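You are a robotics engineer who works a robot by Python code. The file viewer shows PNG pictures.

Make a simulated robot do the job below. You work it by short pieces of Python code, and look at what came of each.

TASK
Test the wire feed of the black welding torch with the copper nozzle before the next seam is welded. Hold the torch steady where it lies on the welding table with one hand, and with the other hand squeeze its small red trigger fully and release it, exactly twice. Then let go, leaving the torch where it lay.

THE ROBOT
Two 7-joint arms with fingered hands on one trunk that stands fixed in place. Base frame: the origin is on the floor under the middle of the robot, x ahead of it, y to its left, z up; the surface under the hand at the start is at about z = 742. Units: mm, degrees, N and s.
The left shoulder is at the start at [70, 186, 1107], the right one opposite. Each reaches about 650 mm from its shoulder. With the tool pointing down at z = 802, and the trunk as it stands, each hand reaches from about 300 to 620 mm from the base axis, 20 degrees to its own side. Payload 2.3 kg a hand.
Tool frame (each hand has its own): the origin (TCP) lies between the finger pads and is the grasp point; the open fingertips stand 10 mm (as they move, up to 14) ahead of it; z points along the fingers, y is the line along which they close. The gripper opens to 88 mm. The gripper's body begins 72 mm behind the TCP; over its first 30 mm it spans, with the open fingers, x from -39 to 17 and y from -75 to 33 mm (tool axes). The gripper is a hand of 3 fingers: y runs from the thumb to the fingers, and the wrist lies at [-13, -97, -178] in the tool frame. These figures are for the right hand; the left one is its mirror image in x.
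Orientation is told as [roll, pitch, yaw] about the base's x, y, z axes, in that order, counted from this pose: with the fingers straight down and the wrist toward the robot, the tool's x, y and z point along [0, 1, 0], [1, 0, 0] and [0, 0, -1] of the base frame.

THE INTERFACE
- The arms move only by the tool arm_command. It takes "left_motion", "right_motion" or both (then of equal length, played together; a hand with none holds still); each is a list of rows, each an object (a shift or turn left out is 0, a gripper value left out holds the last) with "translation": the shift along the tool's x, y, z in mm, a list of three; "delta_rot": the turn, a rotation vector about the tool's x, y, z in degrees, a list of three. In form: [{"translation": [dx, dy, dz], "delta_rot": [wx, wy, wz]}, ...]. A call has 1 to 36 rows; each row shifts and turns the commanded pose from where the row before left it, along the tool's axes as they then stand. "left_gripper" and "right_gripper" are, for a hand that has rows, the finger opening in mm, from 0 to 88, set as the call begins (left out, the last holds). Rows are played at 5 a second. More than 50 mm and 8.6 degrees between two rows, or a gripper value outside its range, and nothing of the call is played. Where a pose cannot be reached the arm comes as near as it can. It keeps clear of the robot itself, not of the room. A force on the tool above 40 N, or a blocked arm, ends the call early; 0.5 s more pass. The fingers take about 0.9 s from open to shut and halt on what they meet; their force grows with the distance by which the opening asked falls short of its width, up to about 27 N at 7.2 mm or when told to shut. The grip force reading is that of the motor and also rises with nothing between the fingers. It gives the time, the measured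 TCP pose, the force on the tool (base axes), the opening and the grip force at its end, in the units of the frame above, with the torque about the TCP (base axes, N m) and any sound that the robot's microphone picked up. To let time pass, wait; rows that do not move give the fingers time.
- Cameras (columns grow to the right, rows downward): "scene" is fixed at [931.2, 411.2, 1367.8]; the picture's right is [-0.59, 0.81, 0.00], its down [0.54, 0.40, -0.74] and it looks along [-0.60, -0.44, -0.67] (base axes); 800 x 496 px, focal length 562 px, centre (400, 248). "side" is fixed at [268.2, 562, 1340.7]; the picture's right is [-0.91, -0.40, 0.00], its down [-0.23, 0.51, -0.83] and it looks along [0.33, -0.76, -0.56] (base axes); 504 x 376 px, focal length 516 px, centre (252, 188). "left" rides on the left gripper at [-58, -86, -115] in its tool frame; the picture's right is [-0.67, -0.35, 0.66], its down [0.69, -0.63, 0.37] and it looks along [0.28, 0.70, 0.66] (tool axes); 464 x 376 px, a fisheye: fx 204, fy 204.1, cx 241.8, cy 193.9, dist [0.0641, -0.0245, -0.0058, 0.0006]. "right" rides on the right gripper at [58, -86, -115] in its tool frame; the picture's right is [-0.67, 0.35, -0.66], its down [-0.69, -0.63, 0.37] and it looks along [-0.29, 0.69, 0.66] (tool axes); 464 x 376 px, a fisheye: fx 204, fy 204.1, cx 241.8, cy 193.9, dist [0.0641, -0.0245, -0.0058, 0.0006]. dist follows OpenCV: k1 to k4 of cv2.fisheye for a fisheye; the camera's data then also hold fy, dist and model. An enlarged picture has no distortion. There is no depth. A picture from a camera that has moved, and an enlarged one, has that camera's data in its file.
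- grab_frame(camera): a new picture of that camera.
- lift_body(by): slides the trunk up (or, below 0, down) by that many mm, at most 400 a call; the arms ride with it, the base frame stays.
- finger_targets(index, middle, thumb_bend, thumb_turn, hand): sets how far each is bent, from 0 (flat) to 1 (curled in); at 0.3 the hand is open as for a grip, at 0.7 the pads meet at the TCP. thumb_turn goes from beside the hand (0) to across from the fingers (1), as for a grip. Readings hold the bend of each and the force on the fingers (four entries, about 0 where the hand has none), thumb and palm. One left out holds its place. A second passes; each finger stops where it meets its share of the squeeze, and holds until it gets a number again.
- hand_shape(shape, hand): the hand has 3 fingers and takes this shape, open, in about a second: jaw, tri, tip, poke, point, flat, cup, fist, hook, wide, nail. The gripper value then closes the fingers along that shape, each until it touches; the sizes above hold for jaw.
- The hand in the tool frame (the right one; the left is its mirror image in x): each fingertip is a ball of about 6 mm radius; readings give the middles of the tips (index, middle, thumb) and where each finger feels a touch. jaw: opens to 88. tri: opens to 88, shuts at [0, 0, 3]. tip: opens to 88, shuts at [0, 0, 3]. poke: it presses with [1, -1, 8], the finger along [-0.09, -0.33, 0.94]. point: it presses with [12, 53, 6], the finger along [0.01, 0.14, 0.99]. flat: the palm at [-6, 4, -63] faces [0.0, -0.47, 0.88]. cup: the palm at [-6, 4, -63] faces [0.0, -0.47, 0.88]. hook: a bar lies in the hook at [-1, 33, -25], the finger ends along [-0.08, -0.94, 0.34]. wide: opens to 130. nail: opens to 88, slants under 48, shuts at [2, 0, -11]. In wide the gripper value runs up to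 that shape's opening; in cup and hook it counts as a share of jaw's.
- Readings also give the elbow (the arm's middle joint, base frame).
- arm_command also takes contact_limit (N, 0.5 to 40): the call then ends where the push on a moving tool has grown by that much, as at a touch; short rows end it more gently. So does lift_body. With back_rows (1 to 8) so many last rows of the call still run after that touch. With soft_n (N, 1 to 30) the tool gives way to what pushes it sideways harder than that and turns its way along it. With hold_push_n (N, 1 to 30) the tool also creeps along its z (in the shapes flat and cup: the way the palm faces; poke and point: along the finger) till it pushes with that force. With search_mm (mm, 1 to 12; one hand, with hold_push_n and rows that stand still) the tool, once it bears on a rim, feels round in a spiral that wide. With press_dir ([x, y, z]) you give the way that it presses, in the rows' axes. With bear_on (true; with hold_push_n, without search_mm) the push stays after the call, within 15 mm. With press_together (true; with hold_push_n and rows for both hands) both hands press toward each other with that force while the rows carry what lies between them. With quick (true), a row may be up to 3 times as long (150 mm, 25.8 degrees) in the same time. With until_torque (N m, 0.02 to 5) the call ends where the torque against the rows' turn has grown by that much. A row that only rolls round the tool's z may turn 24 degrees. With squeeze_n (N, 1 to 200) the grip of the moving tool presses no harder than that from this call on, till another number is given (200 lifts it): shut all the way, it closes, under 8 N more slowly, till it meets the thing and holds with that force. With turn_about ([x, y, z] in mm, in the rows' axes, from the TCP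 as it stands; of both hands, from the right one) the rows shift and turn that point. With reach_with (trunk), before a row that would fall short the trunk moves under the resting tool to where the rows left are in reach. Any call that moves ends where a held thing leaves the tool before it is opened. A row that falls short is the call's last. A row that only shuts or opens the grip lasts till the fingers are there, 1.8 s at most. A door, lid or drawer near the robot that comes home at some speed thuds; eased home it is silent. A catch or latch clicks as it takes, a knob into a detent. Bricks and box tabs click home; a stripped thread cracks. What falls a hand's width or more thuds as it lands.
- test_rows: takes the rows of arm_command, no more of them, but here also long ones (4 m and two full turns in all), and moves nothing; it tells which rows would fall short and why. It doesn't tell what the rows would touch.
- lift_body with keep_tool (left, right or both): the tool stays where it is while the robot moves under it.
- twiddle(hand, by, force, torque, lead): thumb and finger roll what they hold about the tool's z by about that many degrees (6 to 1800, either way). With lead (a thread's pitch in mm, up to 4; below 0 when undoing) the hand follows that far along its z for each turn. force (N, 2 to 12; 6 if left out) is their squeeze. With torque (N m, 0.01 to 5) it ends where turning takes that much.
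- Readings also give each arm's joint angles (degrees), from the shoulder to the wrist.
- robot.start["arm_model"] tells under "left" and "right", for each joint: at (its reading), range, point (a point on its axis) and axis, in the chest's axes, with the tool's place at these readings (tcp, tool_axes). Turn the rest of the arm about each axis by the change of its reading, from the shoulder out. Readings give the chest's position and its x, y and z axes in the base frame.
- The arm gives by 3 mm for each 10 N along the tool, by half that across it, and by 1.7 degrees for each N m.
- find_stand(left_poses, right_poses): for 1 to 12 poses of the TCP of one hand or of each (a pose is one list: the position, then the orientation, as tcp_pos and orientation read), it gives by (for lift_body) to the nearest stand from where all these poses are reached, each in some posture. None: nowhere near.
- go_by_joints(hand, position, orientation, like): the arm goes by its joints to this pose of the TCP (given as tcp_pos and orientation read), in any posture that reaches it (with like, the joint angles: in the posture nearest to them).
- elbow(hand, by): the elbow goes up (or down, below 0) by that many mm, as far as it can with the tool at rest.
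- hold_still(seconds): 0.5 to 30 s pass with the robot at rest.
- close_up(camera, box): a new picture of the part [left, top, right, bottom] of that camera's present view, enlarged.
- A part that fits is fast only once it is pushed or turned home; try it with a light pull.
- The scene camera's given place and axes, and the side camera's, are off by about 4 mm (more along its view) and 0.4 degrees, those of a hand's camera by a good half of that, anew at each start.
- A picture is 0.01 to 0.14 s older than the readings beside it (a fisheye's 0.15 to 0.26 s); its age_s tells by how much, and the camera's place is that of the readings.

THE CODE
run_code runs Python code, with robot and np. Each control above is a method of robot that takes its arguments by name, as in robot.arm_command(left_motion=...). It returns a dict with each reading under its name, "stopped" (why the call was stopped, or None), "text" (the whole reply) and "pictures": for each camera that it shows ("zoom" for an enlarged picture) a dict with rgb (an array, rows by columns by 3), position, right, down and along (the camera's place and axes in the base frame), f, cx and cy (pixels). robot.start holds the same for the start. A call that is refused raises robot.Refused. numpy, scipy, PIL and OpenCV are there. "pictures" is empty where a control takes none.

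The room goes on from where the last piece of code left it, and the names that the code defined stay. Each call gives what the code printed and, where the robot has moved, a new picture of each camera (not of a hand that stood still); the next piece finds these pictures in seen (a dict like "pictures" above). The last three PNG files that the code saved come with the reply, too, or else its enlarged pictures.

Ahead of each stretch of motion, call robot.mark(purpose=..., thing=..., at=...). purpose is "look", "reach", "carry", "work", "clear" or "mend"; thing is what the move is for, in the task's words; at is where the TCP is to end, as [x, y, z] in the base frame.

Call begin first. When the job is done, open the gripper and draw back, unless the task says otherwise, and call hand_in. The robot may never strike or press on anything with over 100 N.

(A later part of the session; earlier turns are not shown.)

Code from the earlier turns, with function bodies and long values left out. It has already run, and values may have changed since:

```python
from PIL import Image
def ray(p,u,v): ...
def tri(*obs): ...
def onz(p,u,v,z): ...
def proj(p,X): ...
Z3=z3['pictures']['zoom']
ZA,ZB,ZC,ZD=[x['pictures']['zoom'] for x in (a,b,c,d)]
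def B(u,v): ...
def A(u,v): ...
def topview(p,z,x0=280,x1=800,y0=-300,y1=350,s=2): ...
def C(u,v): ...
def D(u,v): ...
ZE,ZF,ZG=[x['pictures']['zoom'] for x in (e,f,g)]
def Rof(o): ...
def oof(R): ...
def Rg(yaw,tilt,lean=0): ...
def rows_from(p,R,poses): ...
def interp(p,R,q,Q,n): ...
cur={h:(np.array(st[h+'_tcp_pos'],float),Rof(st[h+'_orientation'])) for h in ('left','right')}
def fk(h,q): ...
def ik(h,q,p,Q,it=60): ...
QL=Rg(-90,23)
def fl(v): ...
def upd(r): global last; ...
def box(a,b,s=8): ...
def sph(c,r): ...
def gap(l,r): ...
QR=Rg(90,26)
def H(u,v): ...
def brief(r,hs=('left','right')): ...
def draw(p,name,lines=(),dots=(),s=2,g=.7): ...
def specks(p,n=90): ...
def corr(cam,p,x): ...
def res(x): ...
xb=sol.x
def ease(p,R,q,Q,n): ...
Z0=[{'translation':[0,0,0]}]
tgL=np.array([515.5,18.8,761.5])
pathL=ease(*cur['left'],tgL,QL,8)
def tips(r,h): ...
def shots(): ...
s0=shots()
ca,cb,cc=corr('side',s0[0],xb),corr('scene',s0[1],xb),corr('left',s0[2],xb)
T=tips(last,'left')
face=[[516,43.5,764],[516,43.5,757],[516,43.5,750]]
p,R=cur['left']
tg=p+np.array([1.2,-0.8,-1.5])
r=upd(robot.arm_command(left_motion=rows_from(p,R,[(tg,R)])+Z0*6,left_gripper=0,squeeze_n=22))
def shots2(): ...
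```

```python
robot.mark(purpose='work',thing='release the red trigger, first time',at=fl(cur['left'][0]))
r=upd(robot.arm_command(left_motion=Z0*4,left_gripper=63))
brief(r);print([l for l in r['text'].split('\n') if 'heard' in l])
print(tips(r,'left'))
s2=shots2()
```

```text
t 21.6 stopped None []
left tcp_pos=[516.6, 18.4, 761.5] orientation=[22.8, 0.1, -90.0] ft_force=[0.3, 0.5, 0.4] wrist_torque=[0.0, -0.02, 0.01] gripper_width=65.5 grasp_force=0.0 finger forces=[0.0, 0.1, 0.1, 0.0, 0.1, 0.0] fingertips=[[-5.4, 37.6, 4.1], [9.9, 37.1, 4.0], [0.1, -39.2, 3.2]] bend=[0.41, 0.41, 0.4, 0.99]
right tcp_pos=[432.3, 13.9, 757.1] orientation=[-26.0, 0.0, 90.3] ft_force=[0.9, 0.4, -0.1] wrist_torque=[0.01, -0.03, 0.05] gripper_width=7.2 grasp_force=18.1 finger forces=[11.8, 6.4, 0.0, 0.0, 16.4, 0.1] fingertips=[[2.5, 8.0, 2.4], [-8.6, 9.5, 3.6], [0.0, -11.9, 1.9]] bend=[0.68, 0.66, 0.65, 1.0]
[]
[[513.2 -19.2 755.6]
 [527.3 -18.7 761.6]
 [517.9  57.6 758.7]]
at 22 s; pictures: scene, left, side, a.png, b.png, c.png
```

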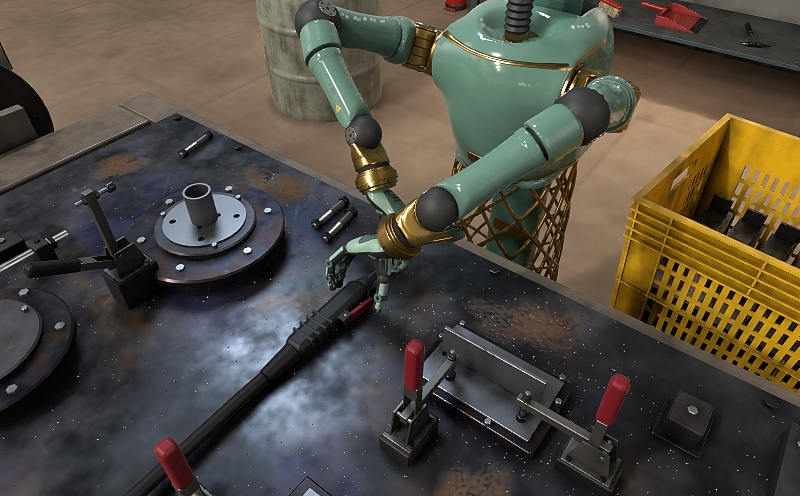

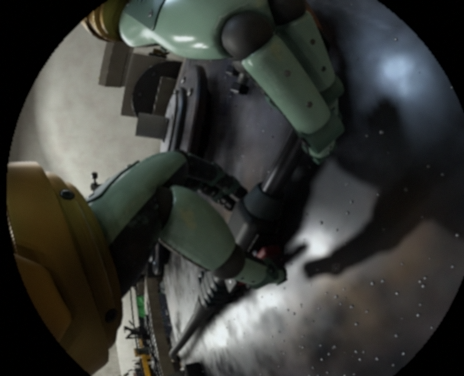

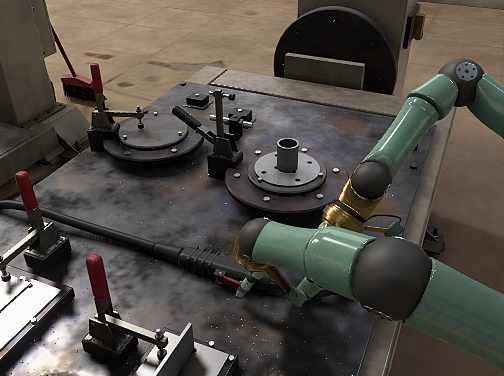

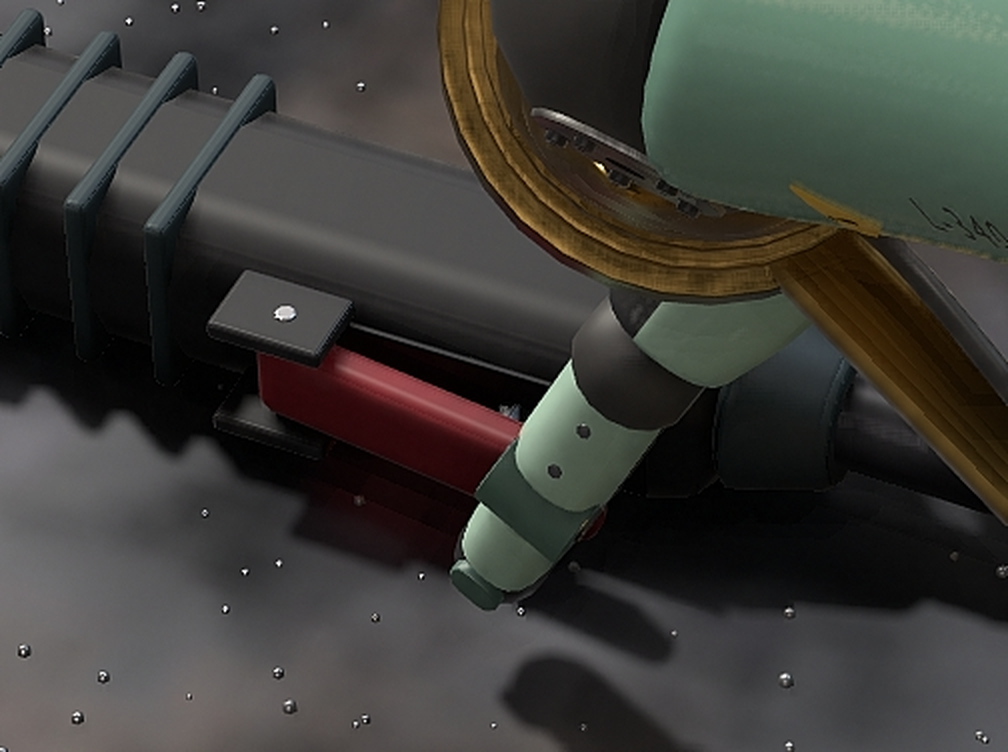

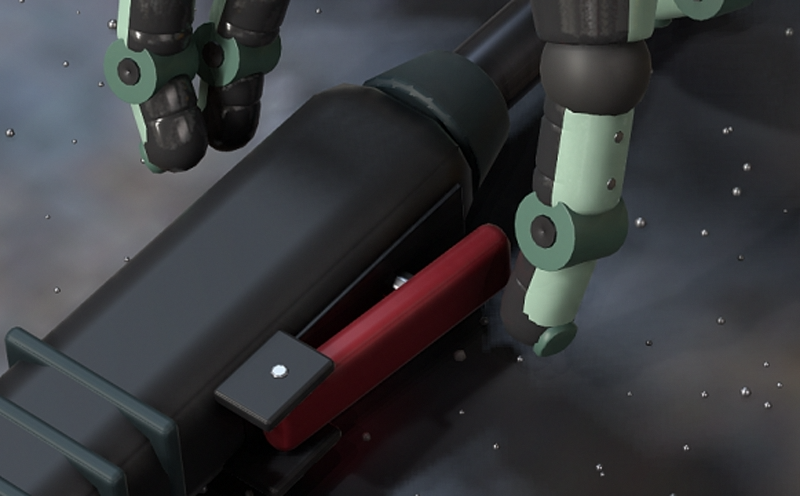

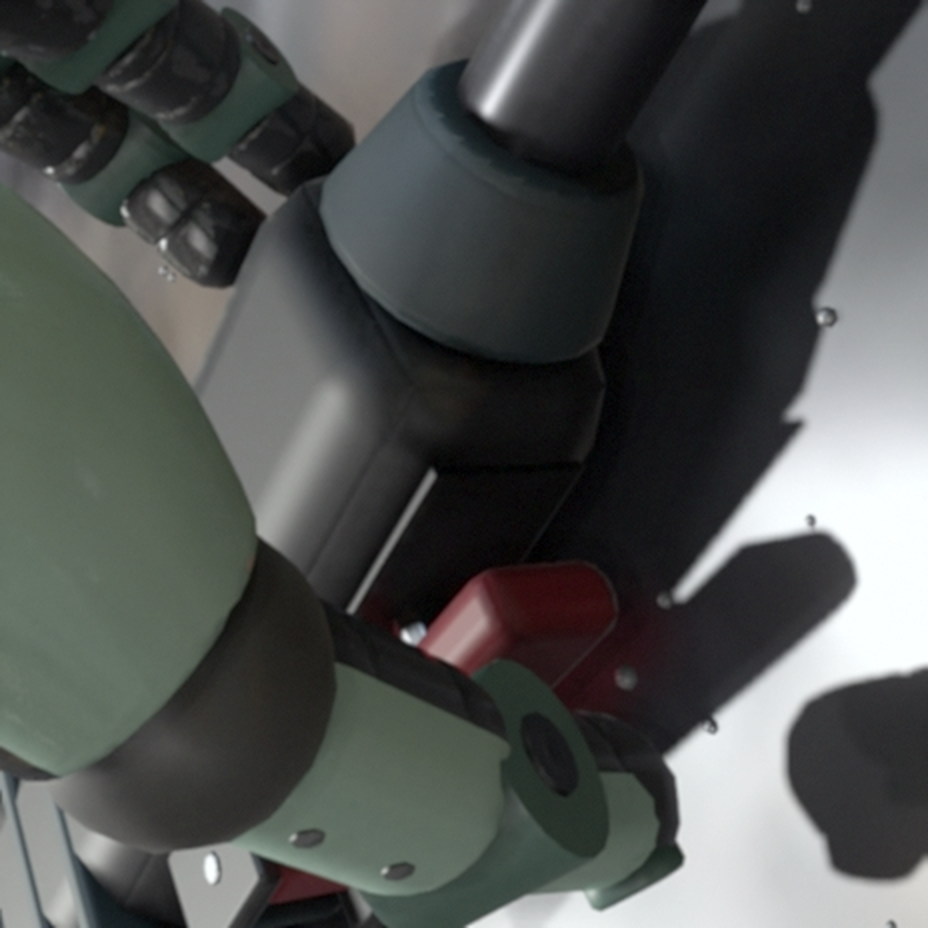

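```python
robot.mark(purpose='work',thing='squeeze the red trigger, second time',at=fl(cur['left'][0]))
r=upd(robot.arm_command(left_motion=Z0*7,left_gripper=0,squeeze_n=22))
brief(r);print([l for l in r['text'].split('\n') if 'heard' in l])
print(tips(r,'left'))
s3=shots2()
```

```text
t 24.0 stopped None [('heard', 'click')]
left tcp_pos=[515.6, 17.5, 759.6] orientation=[22.8, 0.1, -89.9] ft_force=[-0.1, -4.4, -0.2] wrist_torque=[-0.03, 0.01, 0.06] gripper_width=35.3 grasp_force=21.9 finger forces=[14.6, 9.3, 0.0, 0.0, 20.4, 0.0] fingertips=[[-5.4, 22.6, 3.6], [8.7, 24.2, 2.7], [-1.6, -27.4, 3.2]] bend=[0.54, 0.54, 0.55, 1.0]
right tcp_pos=[432.3, 13.9, 757.4] orientation=[-26.0, -0.1, 90.3] ft_force=[0.8, 3.1, 0.1] wrist_torque=[0.0, 0.0, 0.05] gripper_width=7.1 grasp_force=17.6 finger forces=[12.0, 7.4, 0.1, 0.0, 15.8, 0.0] fingertips=[[3.4, 8.0, 4.3], [-8.5, 10.9, 2.6], [0.0, -11.9, 1.9]] bend=[0.68, 0.66, 0.65, 1.0]
['heard: click']
[[512.1  -5.1 754.1]
 [524.7  -6.7 760.4]
 [515.3  44.9 756.1]]
at 24 s; pictures: scene, left, side, a.png, b.png, c.png
```

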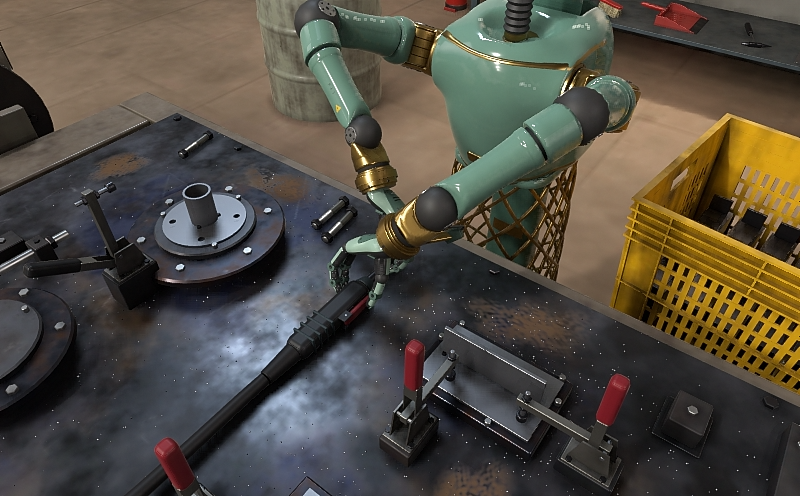

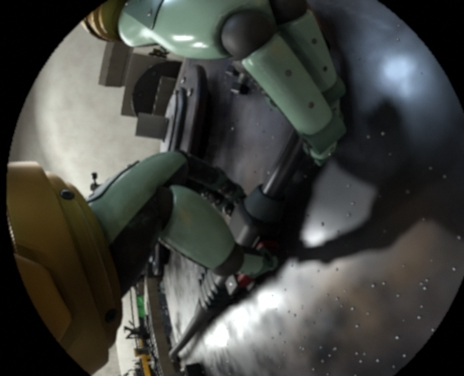

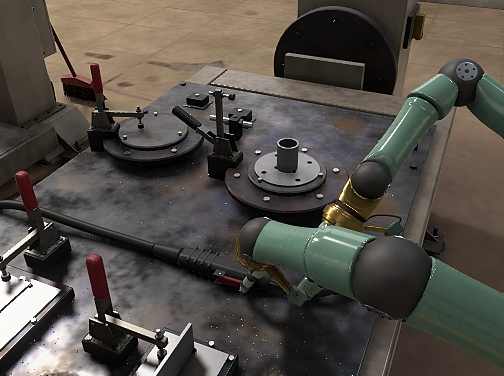

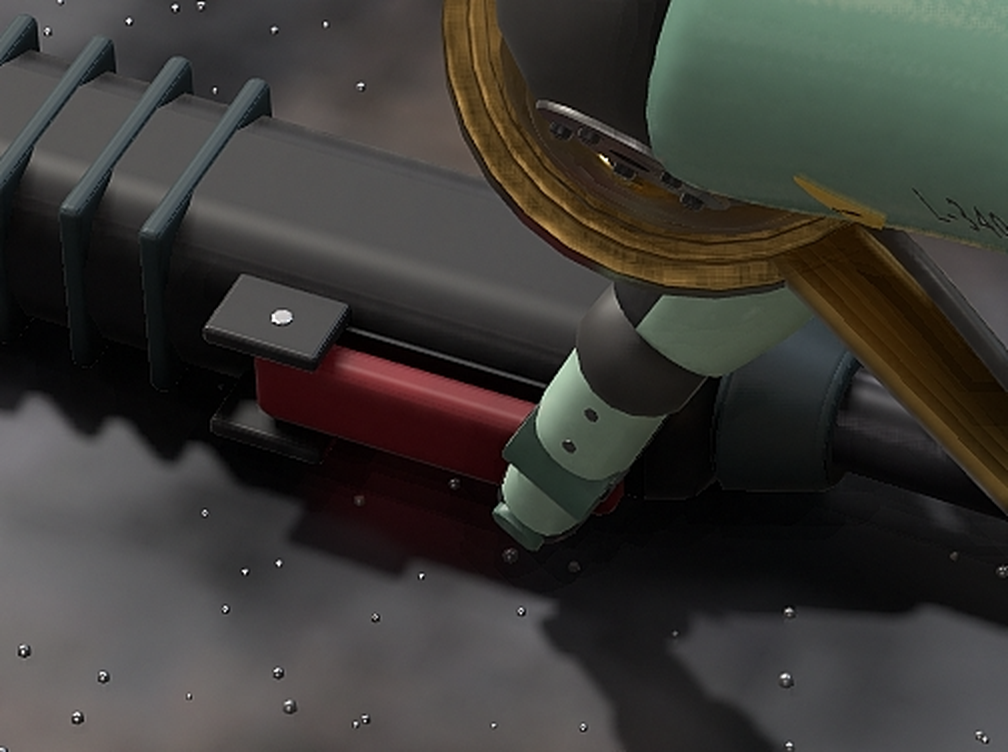

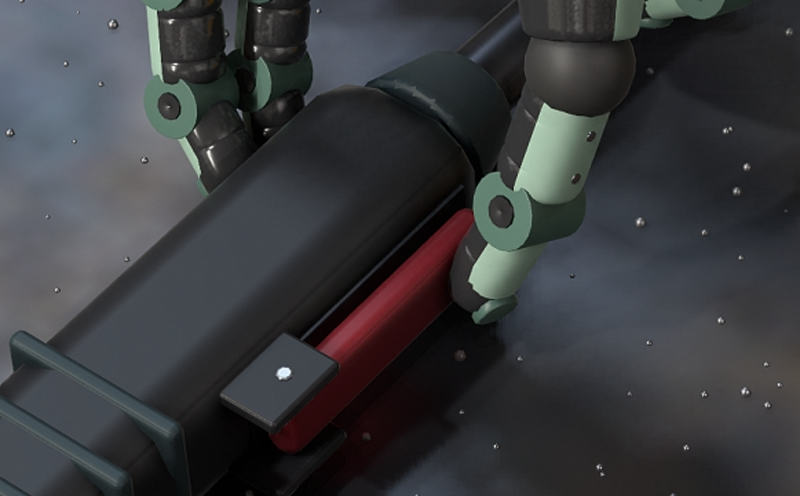

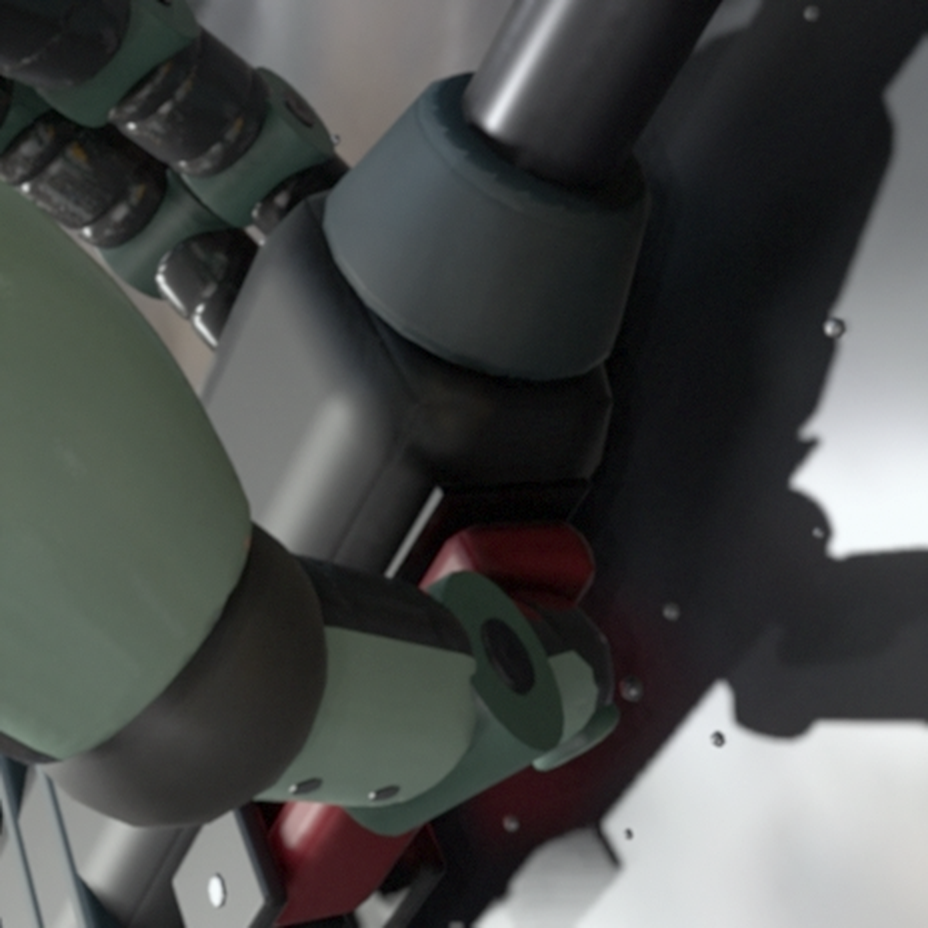

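```python
robot.mark(purpose='work',thing='release the red trigger, second time',at=fl(cur['left'][0]))
r=upd(robot.arm_command(left_motion=Z0*4,left_gripper=72))
brief(r)
s4=shots2()
upL=cur['left'][0]-QL[:,2]*125; upR=cur['right'][0]-QR[:,2]*125
pL=ease(*cur['left'],upL,QL,9);pR=ease(*cur['right'],upR,QR,9)
print(upL,upR,[round(gap(a,b)) for a,b in zip(pL,pR)])
print(robot.test_rows(left_motion=rows_from(*cur['left'],pL),right_motion=rows_from(*cur['right'],pR))['text'])
```

```text
t 25.8 stopped None []
left tcp_pos=[515.8, 17.2, 760.0] orientation=[22.8, 0.1, -90.0] ft_force=[-0.1, -0.1, 0.3] wrist_torque=[-0.02, 0.02, 0.01] gripper_width=73.2 grasp_force=0.0 finger forces=[0.1, 0.0, 0.0, 0.0, 0.0, 0.1] fingertips=[[-4.9, 42.7, 4.7], [9.3, 42.6, 3.7], [0.0, -43.3, 3.3]] bend=[0.37, 0.37, 0.37, 0.98]
right tcp_pos=[432.3, 13.9, 757.1] orientation=[-26.0, -0.1, 90.3] ft_force=[1.0, 0.1, 0.2] wrist_torque=[-0.01, -0.04, 0.05] gripper_width=7.1 grasp_force=18.2 finger forces=[11.6, 6.6, 0.1, 0.0, 16.8, 0.0] fingertips=[[3.4, 8.0, 4.3], [-8.4, 9.7, 2.8], [-0.4, -12.2, 1.5]] bend=[0.68, 0.66, 0.65, 1.0]
[467.   17.2 875.1] [377.5  13.9 869.4] [8, 8, 8, 9, 9, 9, 9, 9, 9]
every row is in reach
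left fingertips at the last pose, as now bent (base frame): [[464.0, -24.0, 870.0], [477.0, -24.0, 875.0], [468.0, 61.0, 873.0]]
right fingertips at the last pose, as now bent (base frame): [[377.0, 22.0, 865.0], [387.0, 24.0, 871.0], [380.0, 2.0, 868.0]]
at 26 s; pictures: scene, left, side, a.png, b.png, c.png
```

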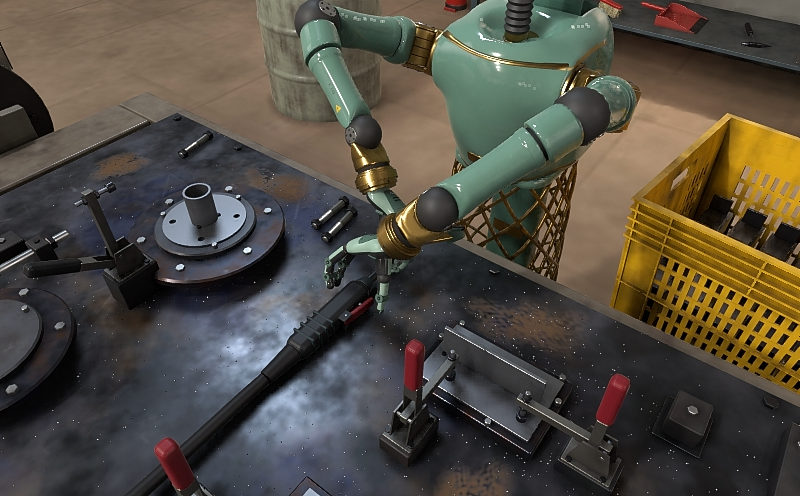

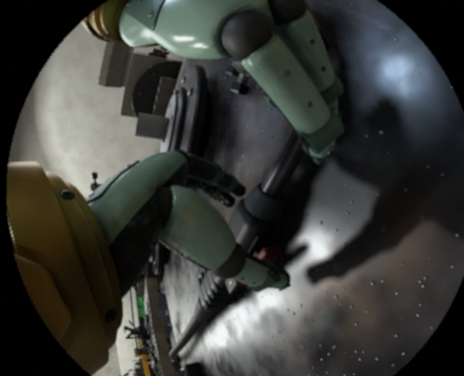

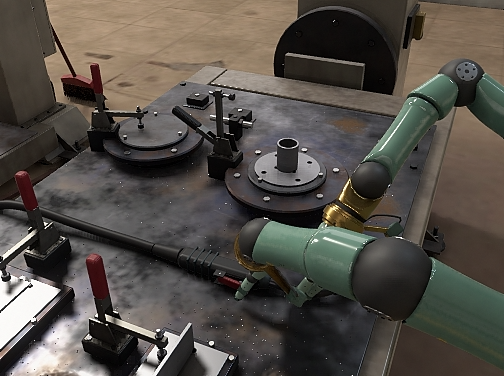

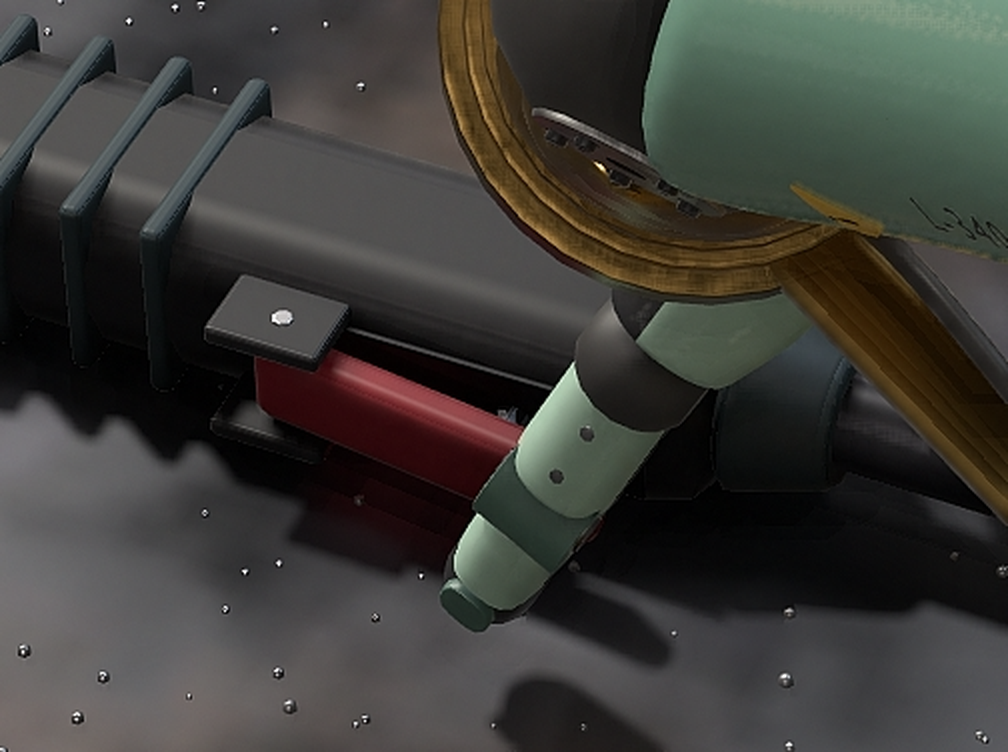

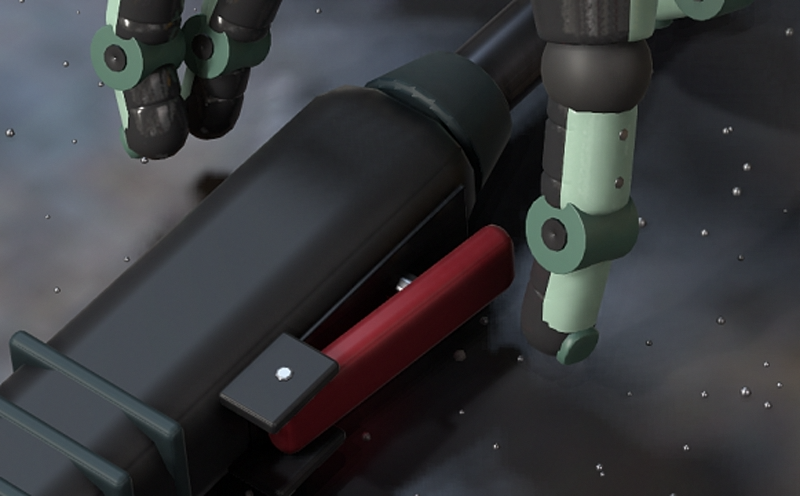

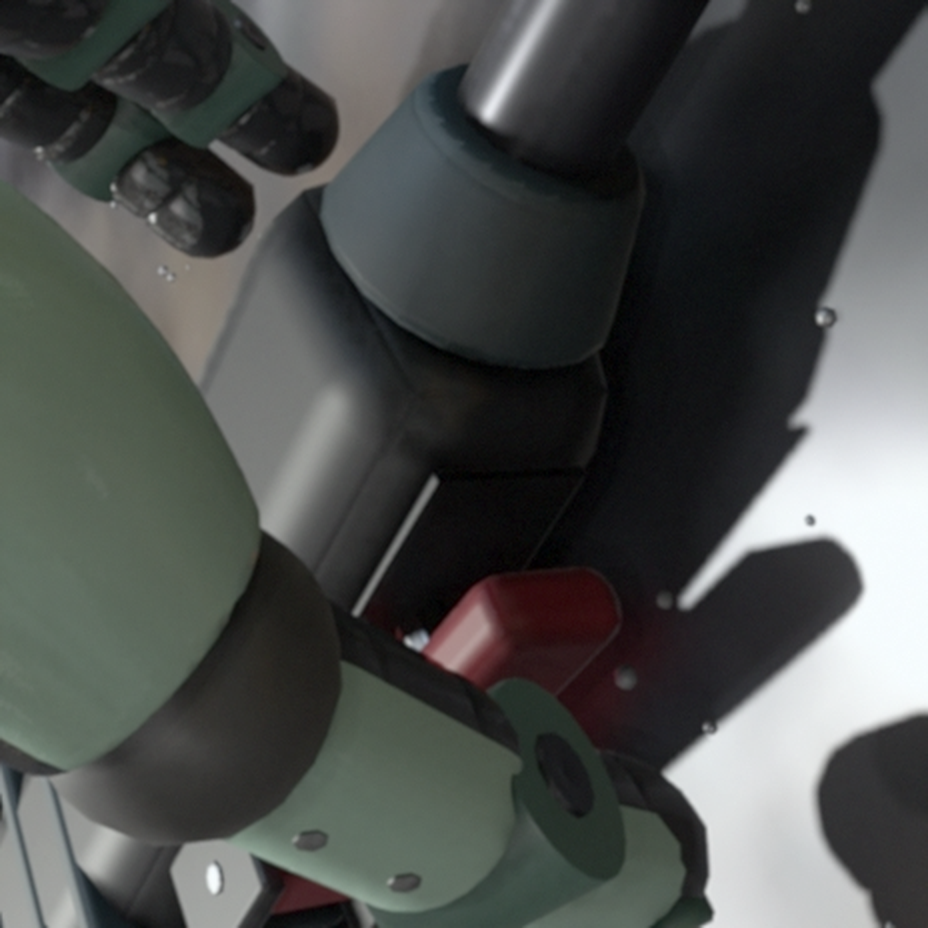

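```python
def retreat(h,Q,dy,n=10):
    p,R=cur[h];out=[]
    for s in np.arange(1,n+1)/n:
        e=s*s*(3-2*s);k=max(0,(e-.3)/.7)
        out.append((p-Q[:,2]*130*e+np.array([0,dy*k*k*(3-2*k),0]),R))
    return out
pL=retreat('left',QL,45);pR=retreat('right',QR,-45)
mL=Z0*3+rows_from(*cur['left'],pL);mR=Z0*3+rows_from(*cur['right'],pR)
t=robot.test_rows(left_motion=mL,right_motion=mR)['text'];print(t)
if 'every row is in reach' in t:
    robot.mark(purpose='clear',thing='welding torch',at=fl(pR[-1][0]))
    r=upd(robot.arm_command(left_motion=mL,right_motion=mR,right_gripper=52))
    brief(r)
    a=robot.close_up(camera='scene',box=[200,190,460,420])['pictures']['zoom']
    b=robot.close_up(camera='side',box=[195,255,285,315])['pictures']['zoom']
    Image.fromarray(np.vstack([Z3['rgb'],a['rgb']])).save('a.png')
    Image.fromarray(np.hstack([ZB['rgb'],b['rgb']])).save('b.png')
```

```text
every row is in reach
left fingertips at the last pose, as now bent (base frame): [[462.0, 21.0, 874.0], [474.0, 21.0, 880.0], [466.0, 106.0, 877.0]]
right fingertips at the last pose, as now bent (base frame): [[375.0, -23.0, 870.0], [385.0, -21.0, 876.0], [377.0, -43.0, 873.0]]
t 30.7 stopped None []
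left tcp_pos=[464.5, 62.1, 879.7] orientation=[22.8, 0.1, -90.0] ft_force=[0.0, 0.4, 0.9] wrist_torque=[-0.02, -0.01, 0.03] gripper_width=73.2 grasp_force=0.0 finger forces=[0.0, 0.0, 0.0, 0.0, 0.0, 0.0] fingertips=[[-4.9, 42.7, 4.7], [9.3, 42.6, 3.7], [0.0, -43.3, 3.3]] bend=[0.37, 0.37, 0.37, 0.98]
right tcp_pos=[375.8, -30.3, 874.2] orientation=[-26.1, 0.0, 90.3] ft_force=[-0.4, -0.2, 0.3] wrist_torque=[0.0, -0.01, -0.01] gripper_width=50.6 grasp_force=0.1 finger forces=[0.0, 0.0, 0.0, 0.0, 0.0, 0.0] fingertips=[[5.2, 32.0, 3.1], [-8.9, 32.2, 2.9], [0.2, -33.4, 1.9]] bend=[0.46, 0.46, 0.49, 1.0]
at 31 s; pictures: scene, right, left, side, a.png, b.png
```

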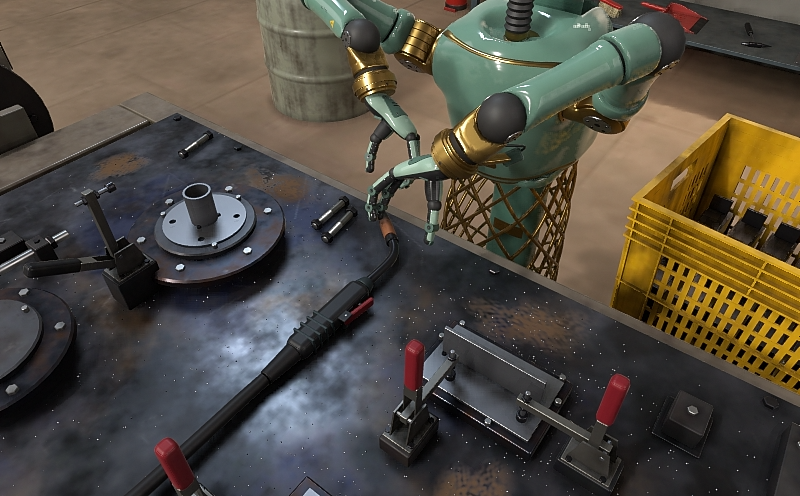

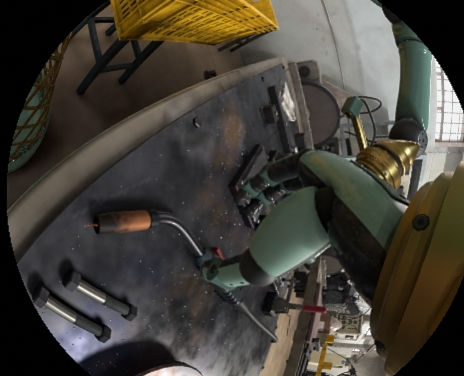

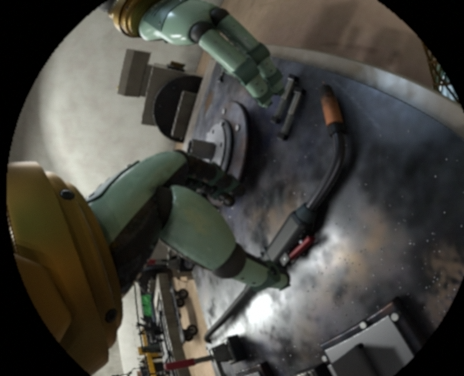

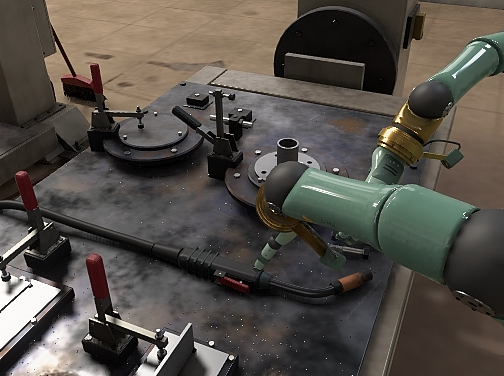

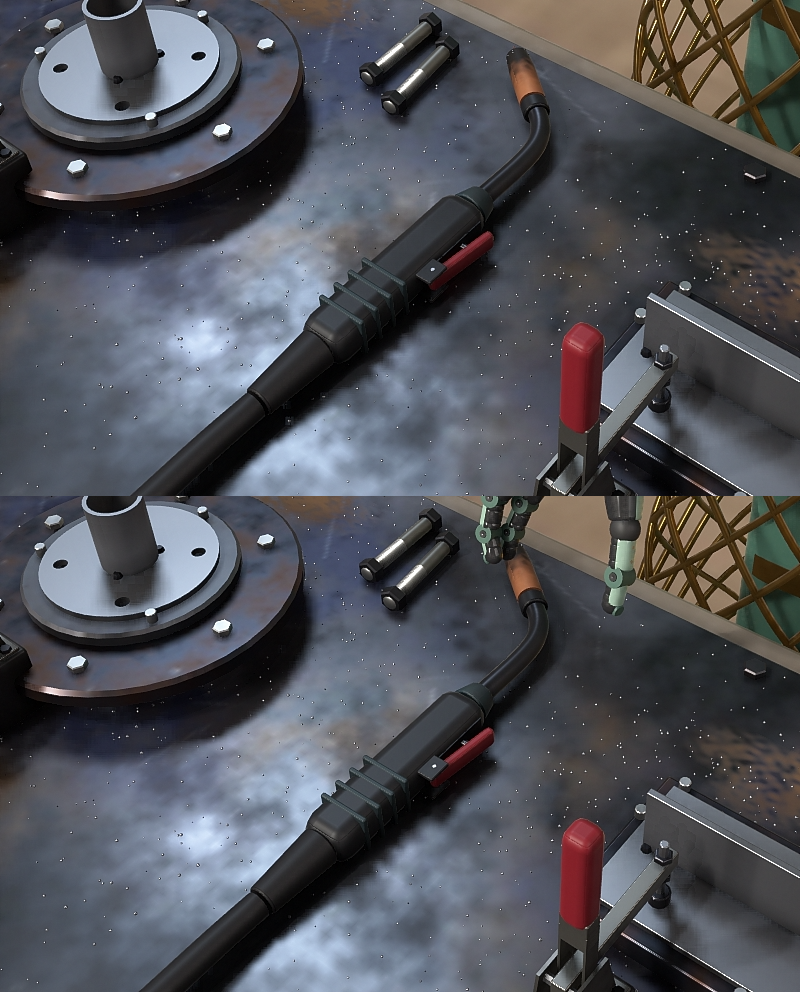

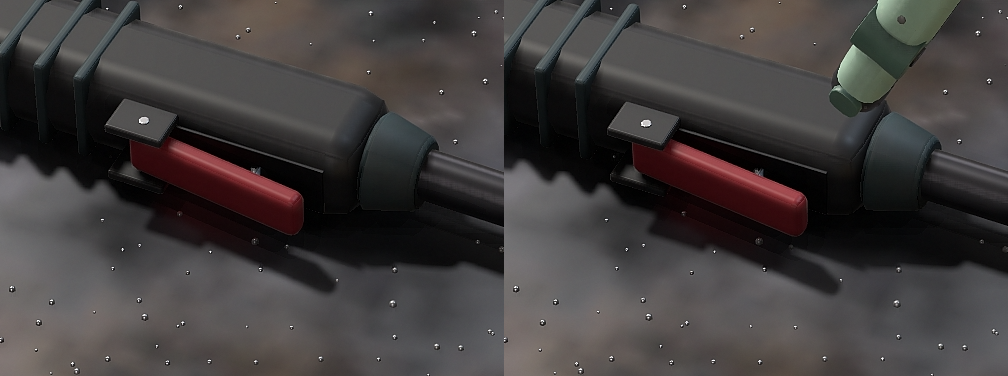

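```python
g2=robot.close_up(camera='side',box=[300,250,390,310])['pictures']['zoom']
Image.fromarray(np.hstack([ZG['rgb'],g2['rgb']])).resize((1512,564),Image.LANCZOS).save('a.png')
```

```text
at 31 s; pictures: a.png
```

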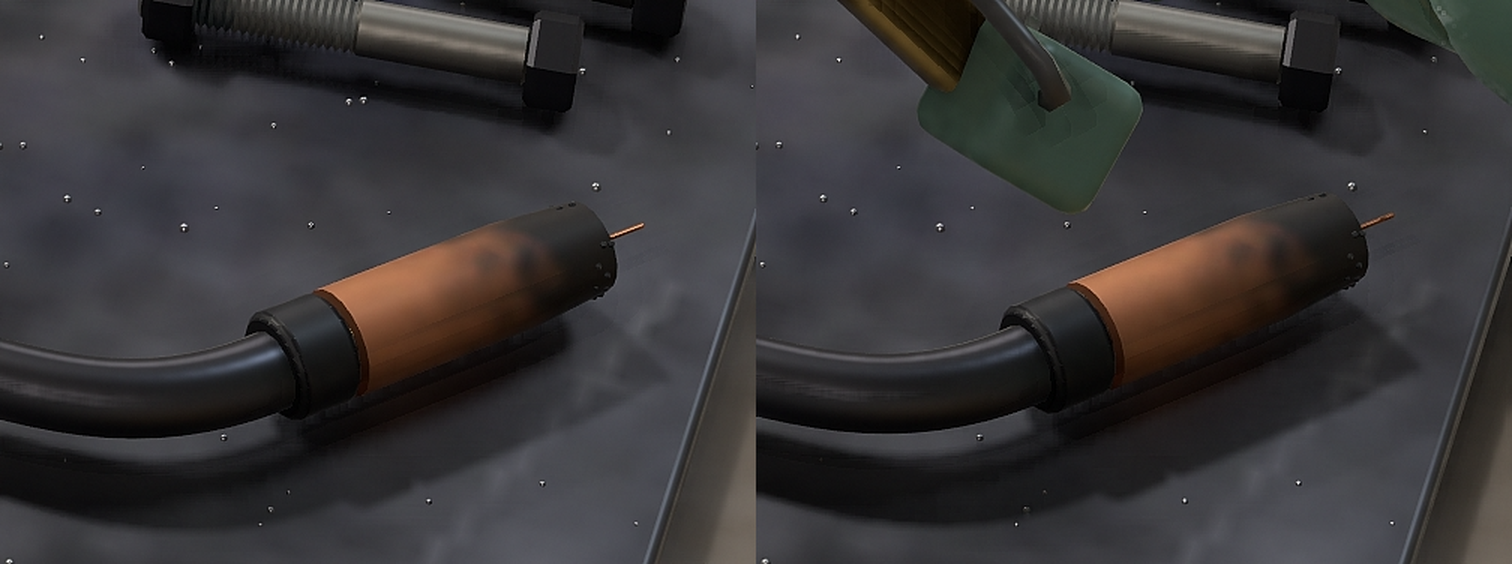

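Request:
hand_in()

```text
Handed in.
```

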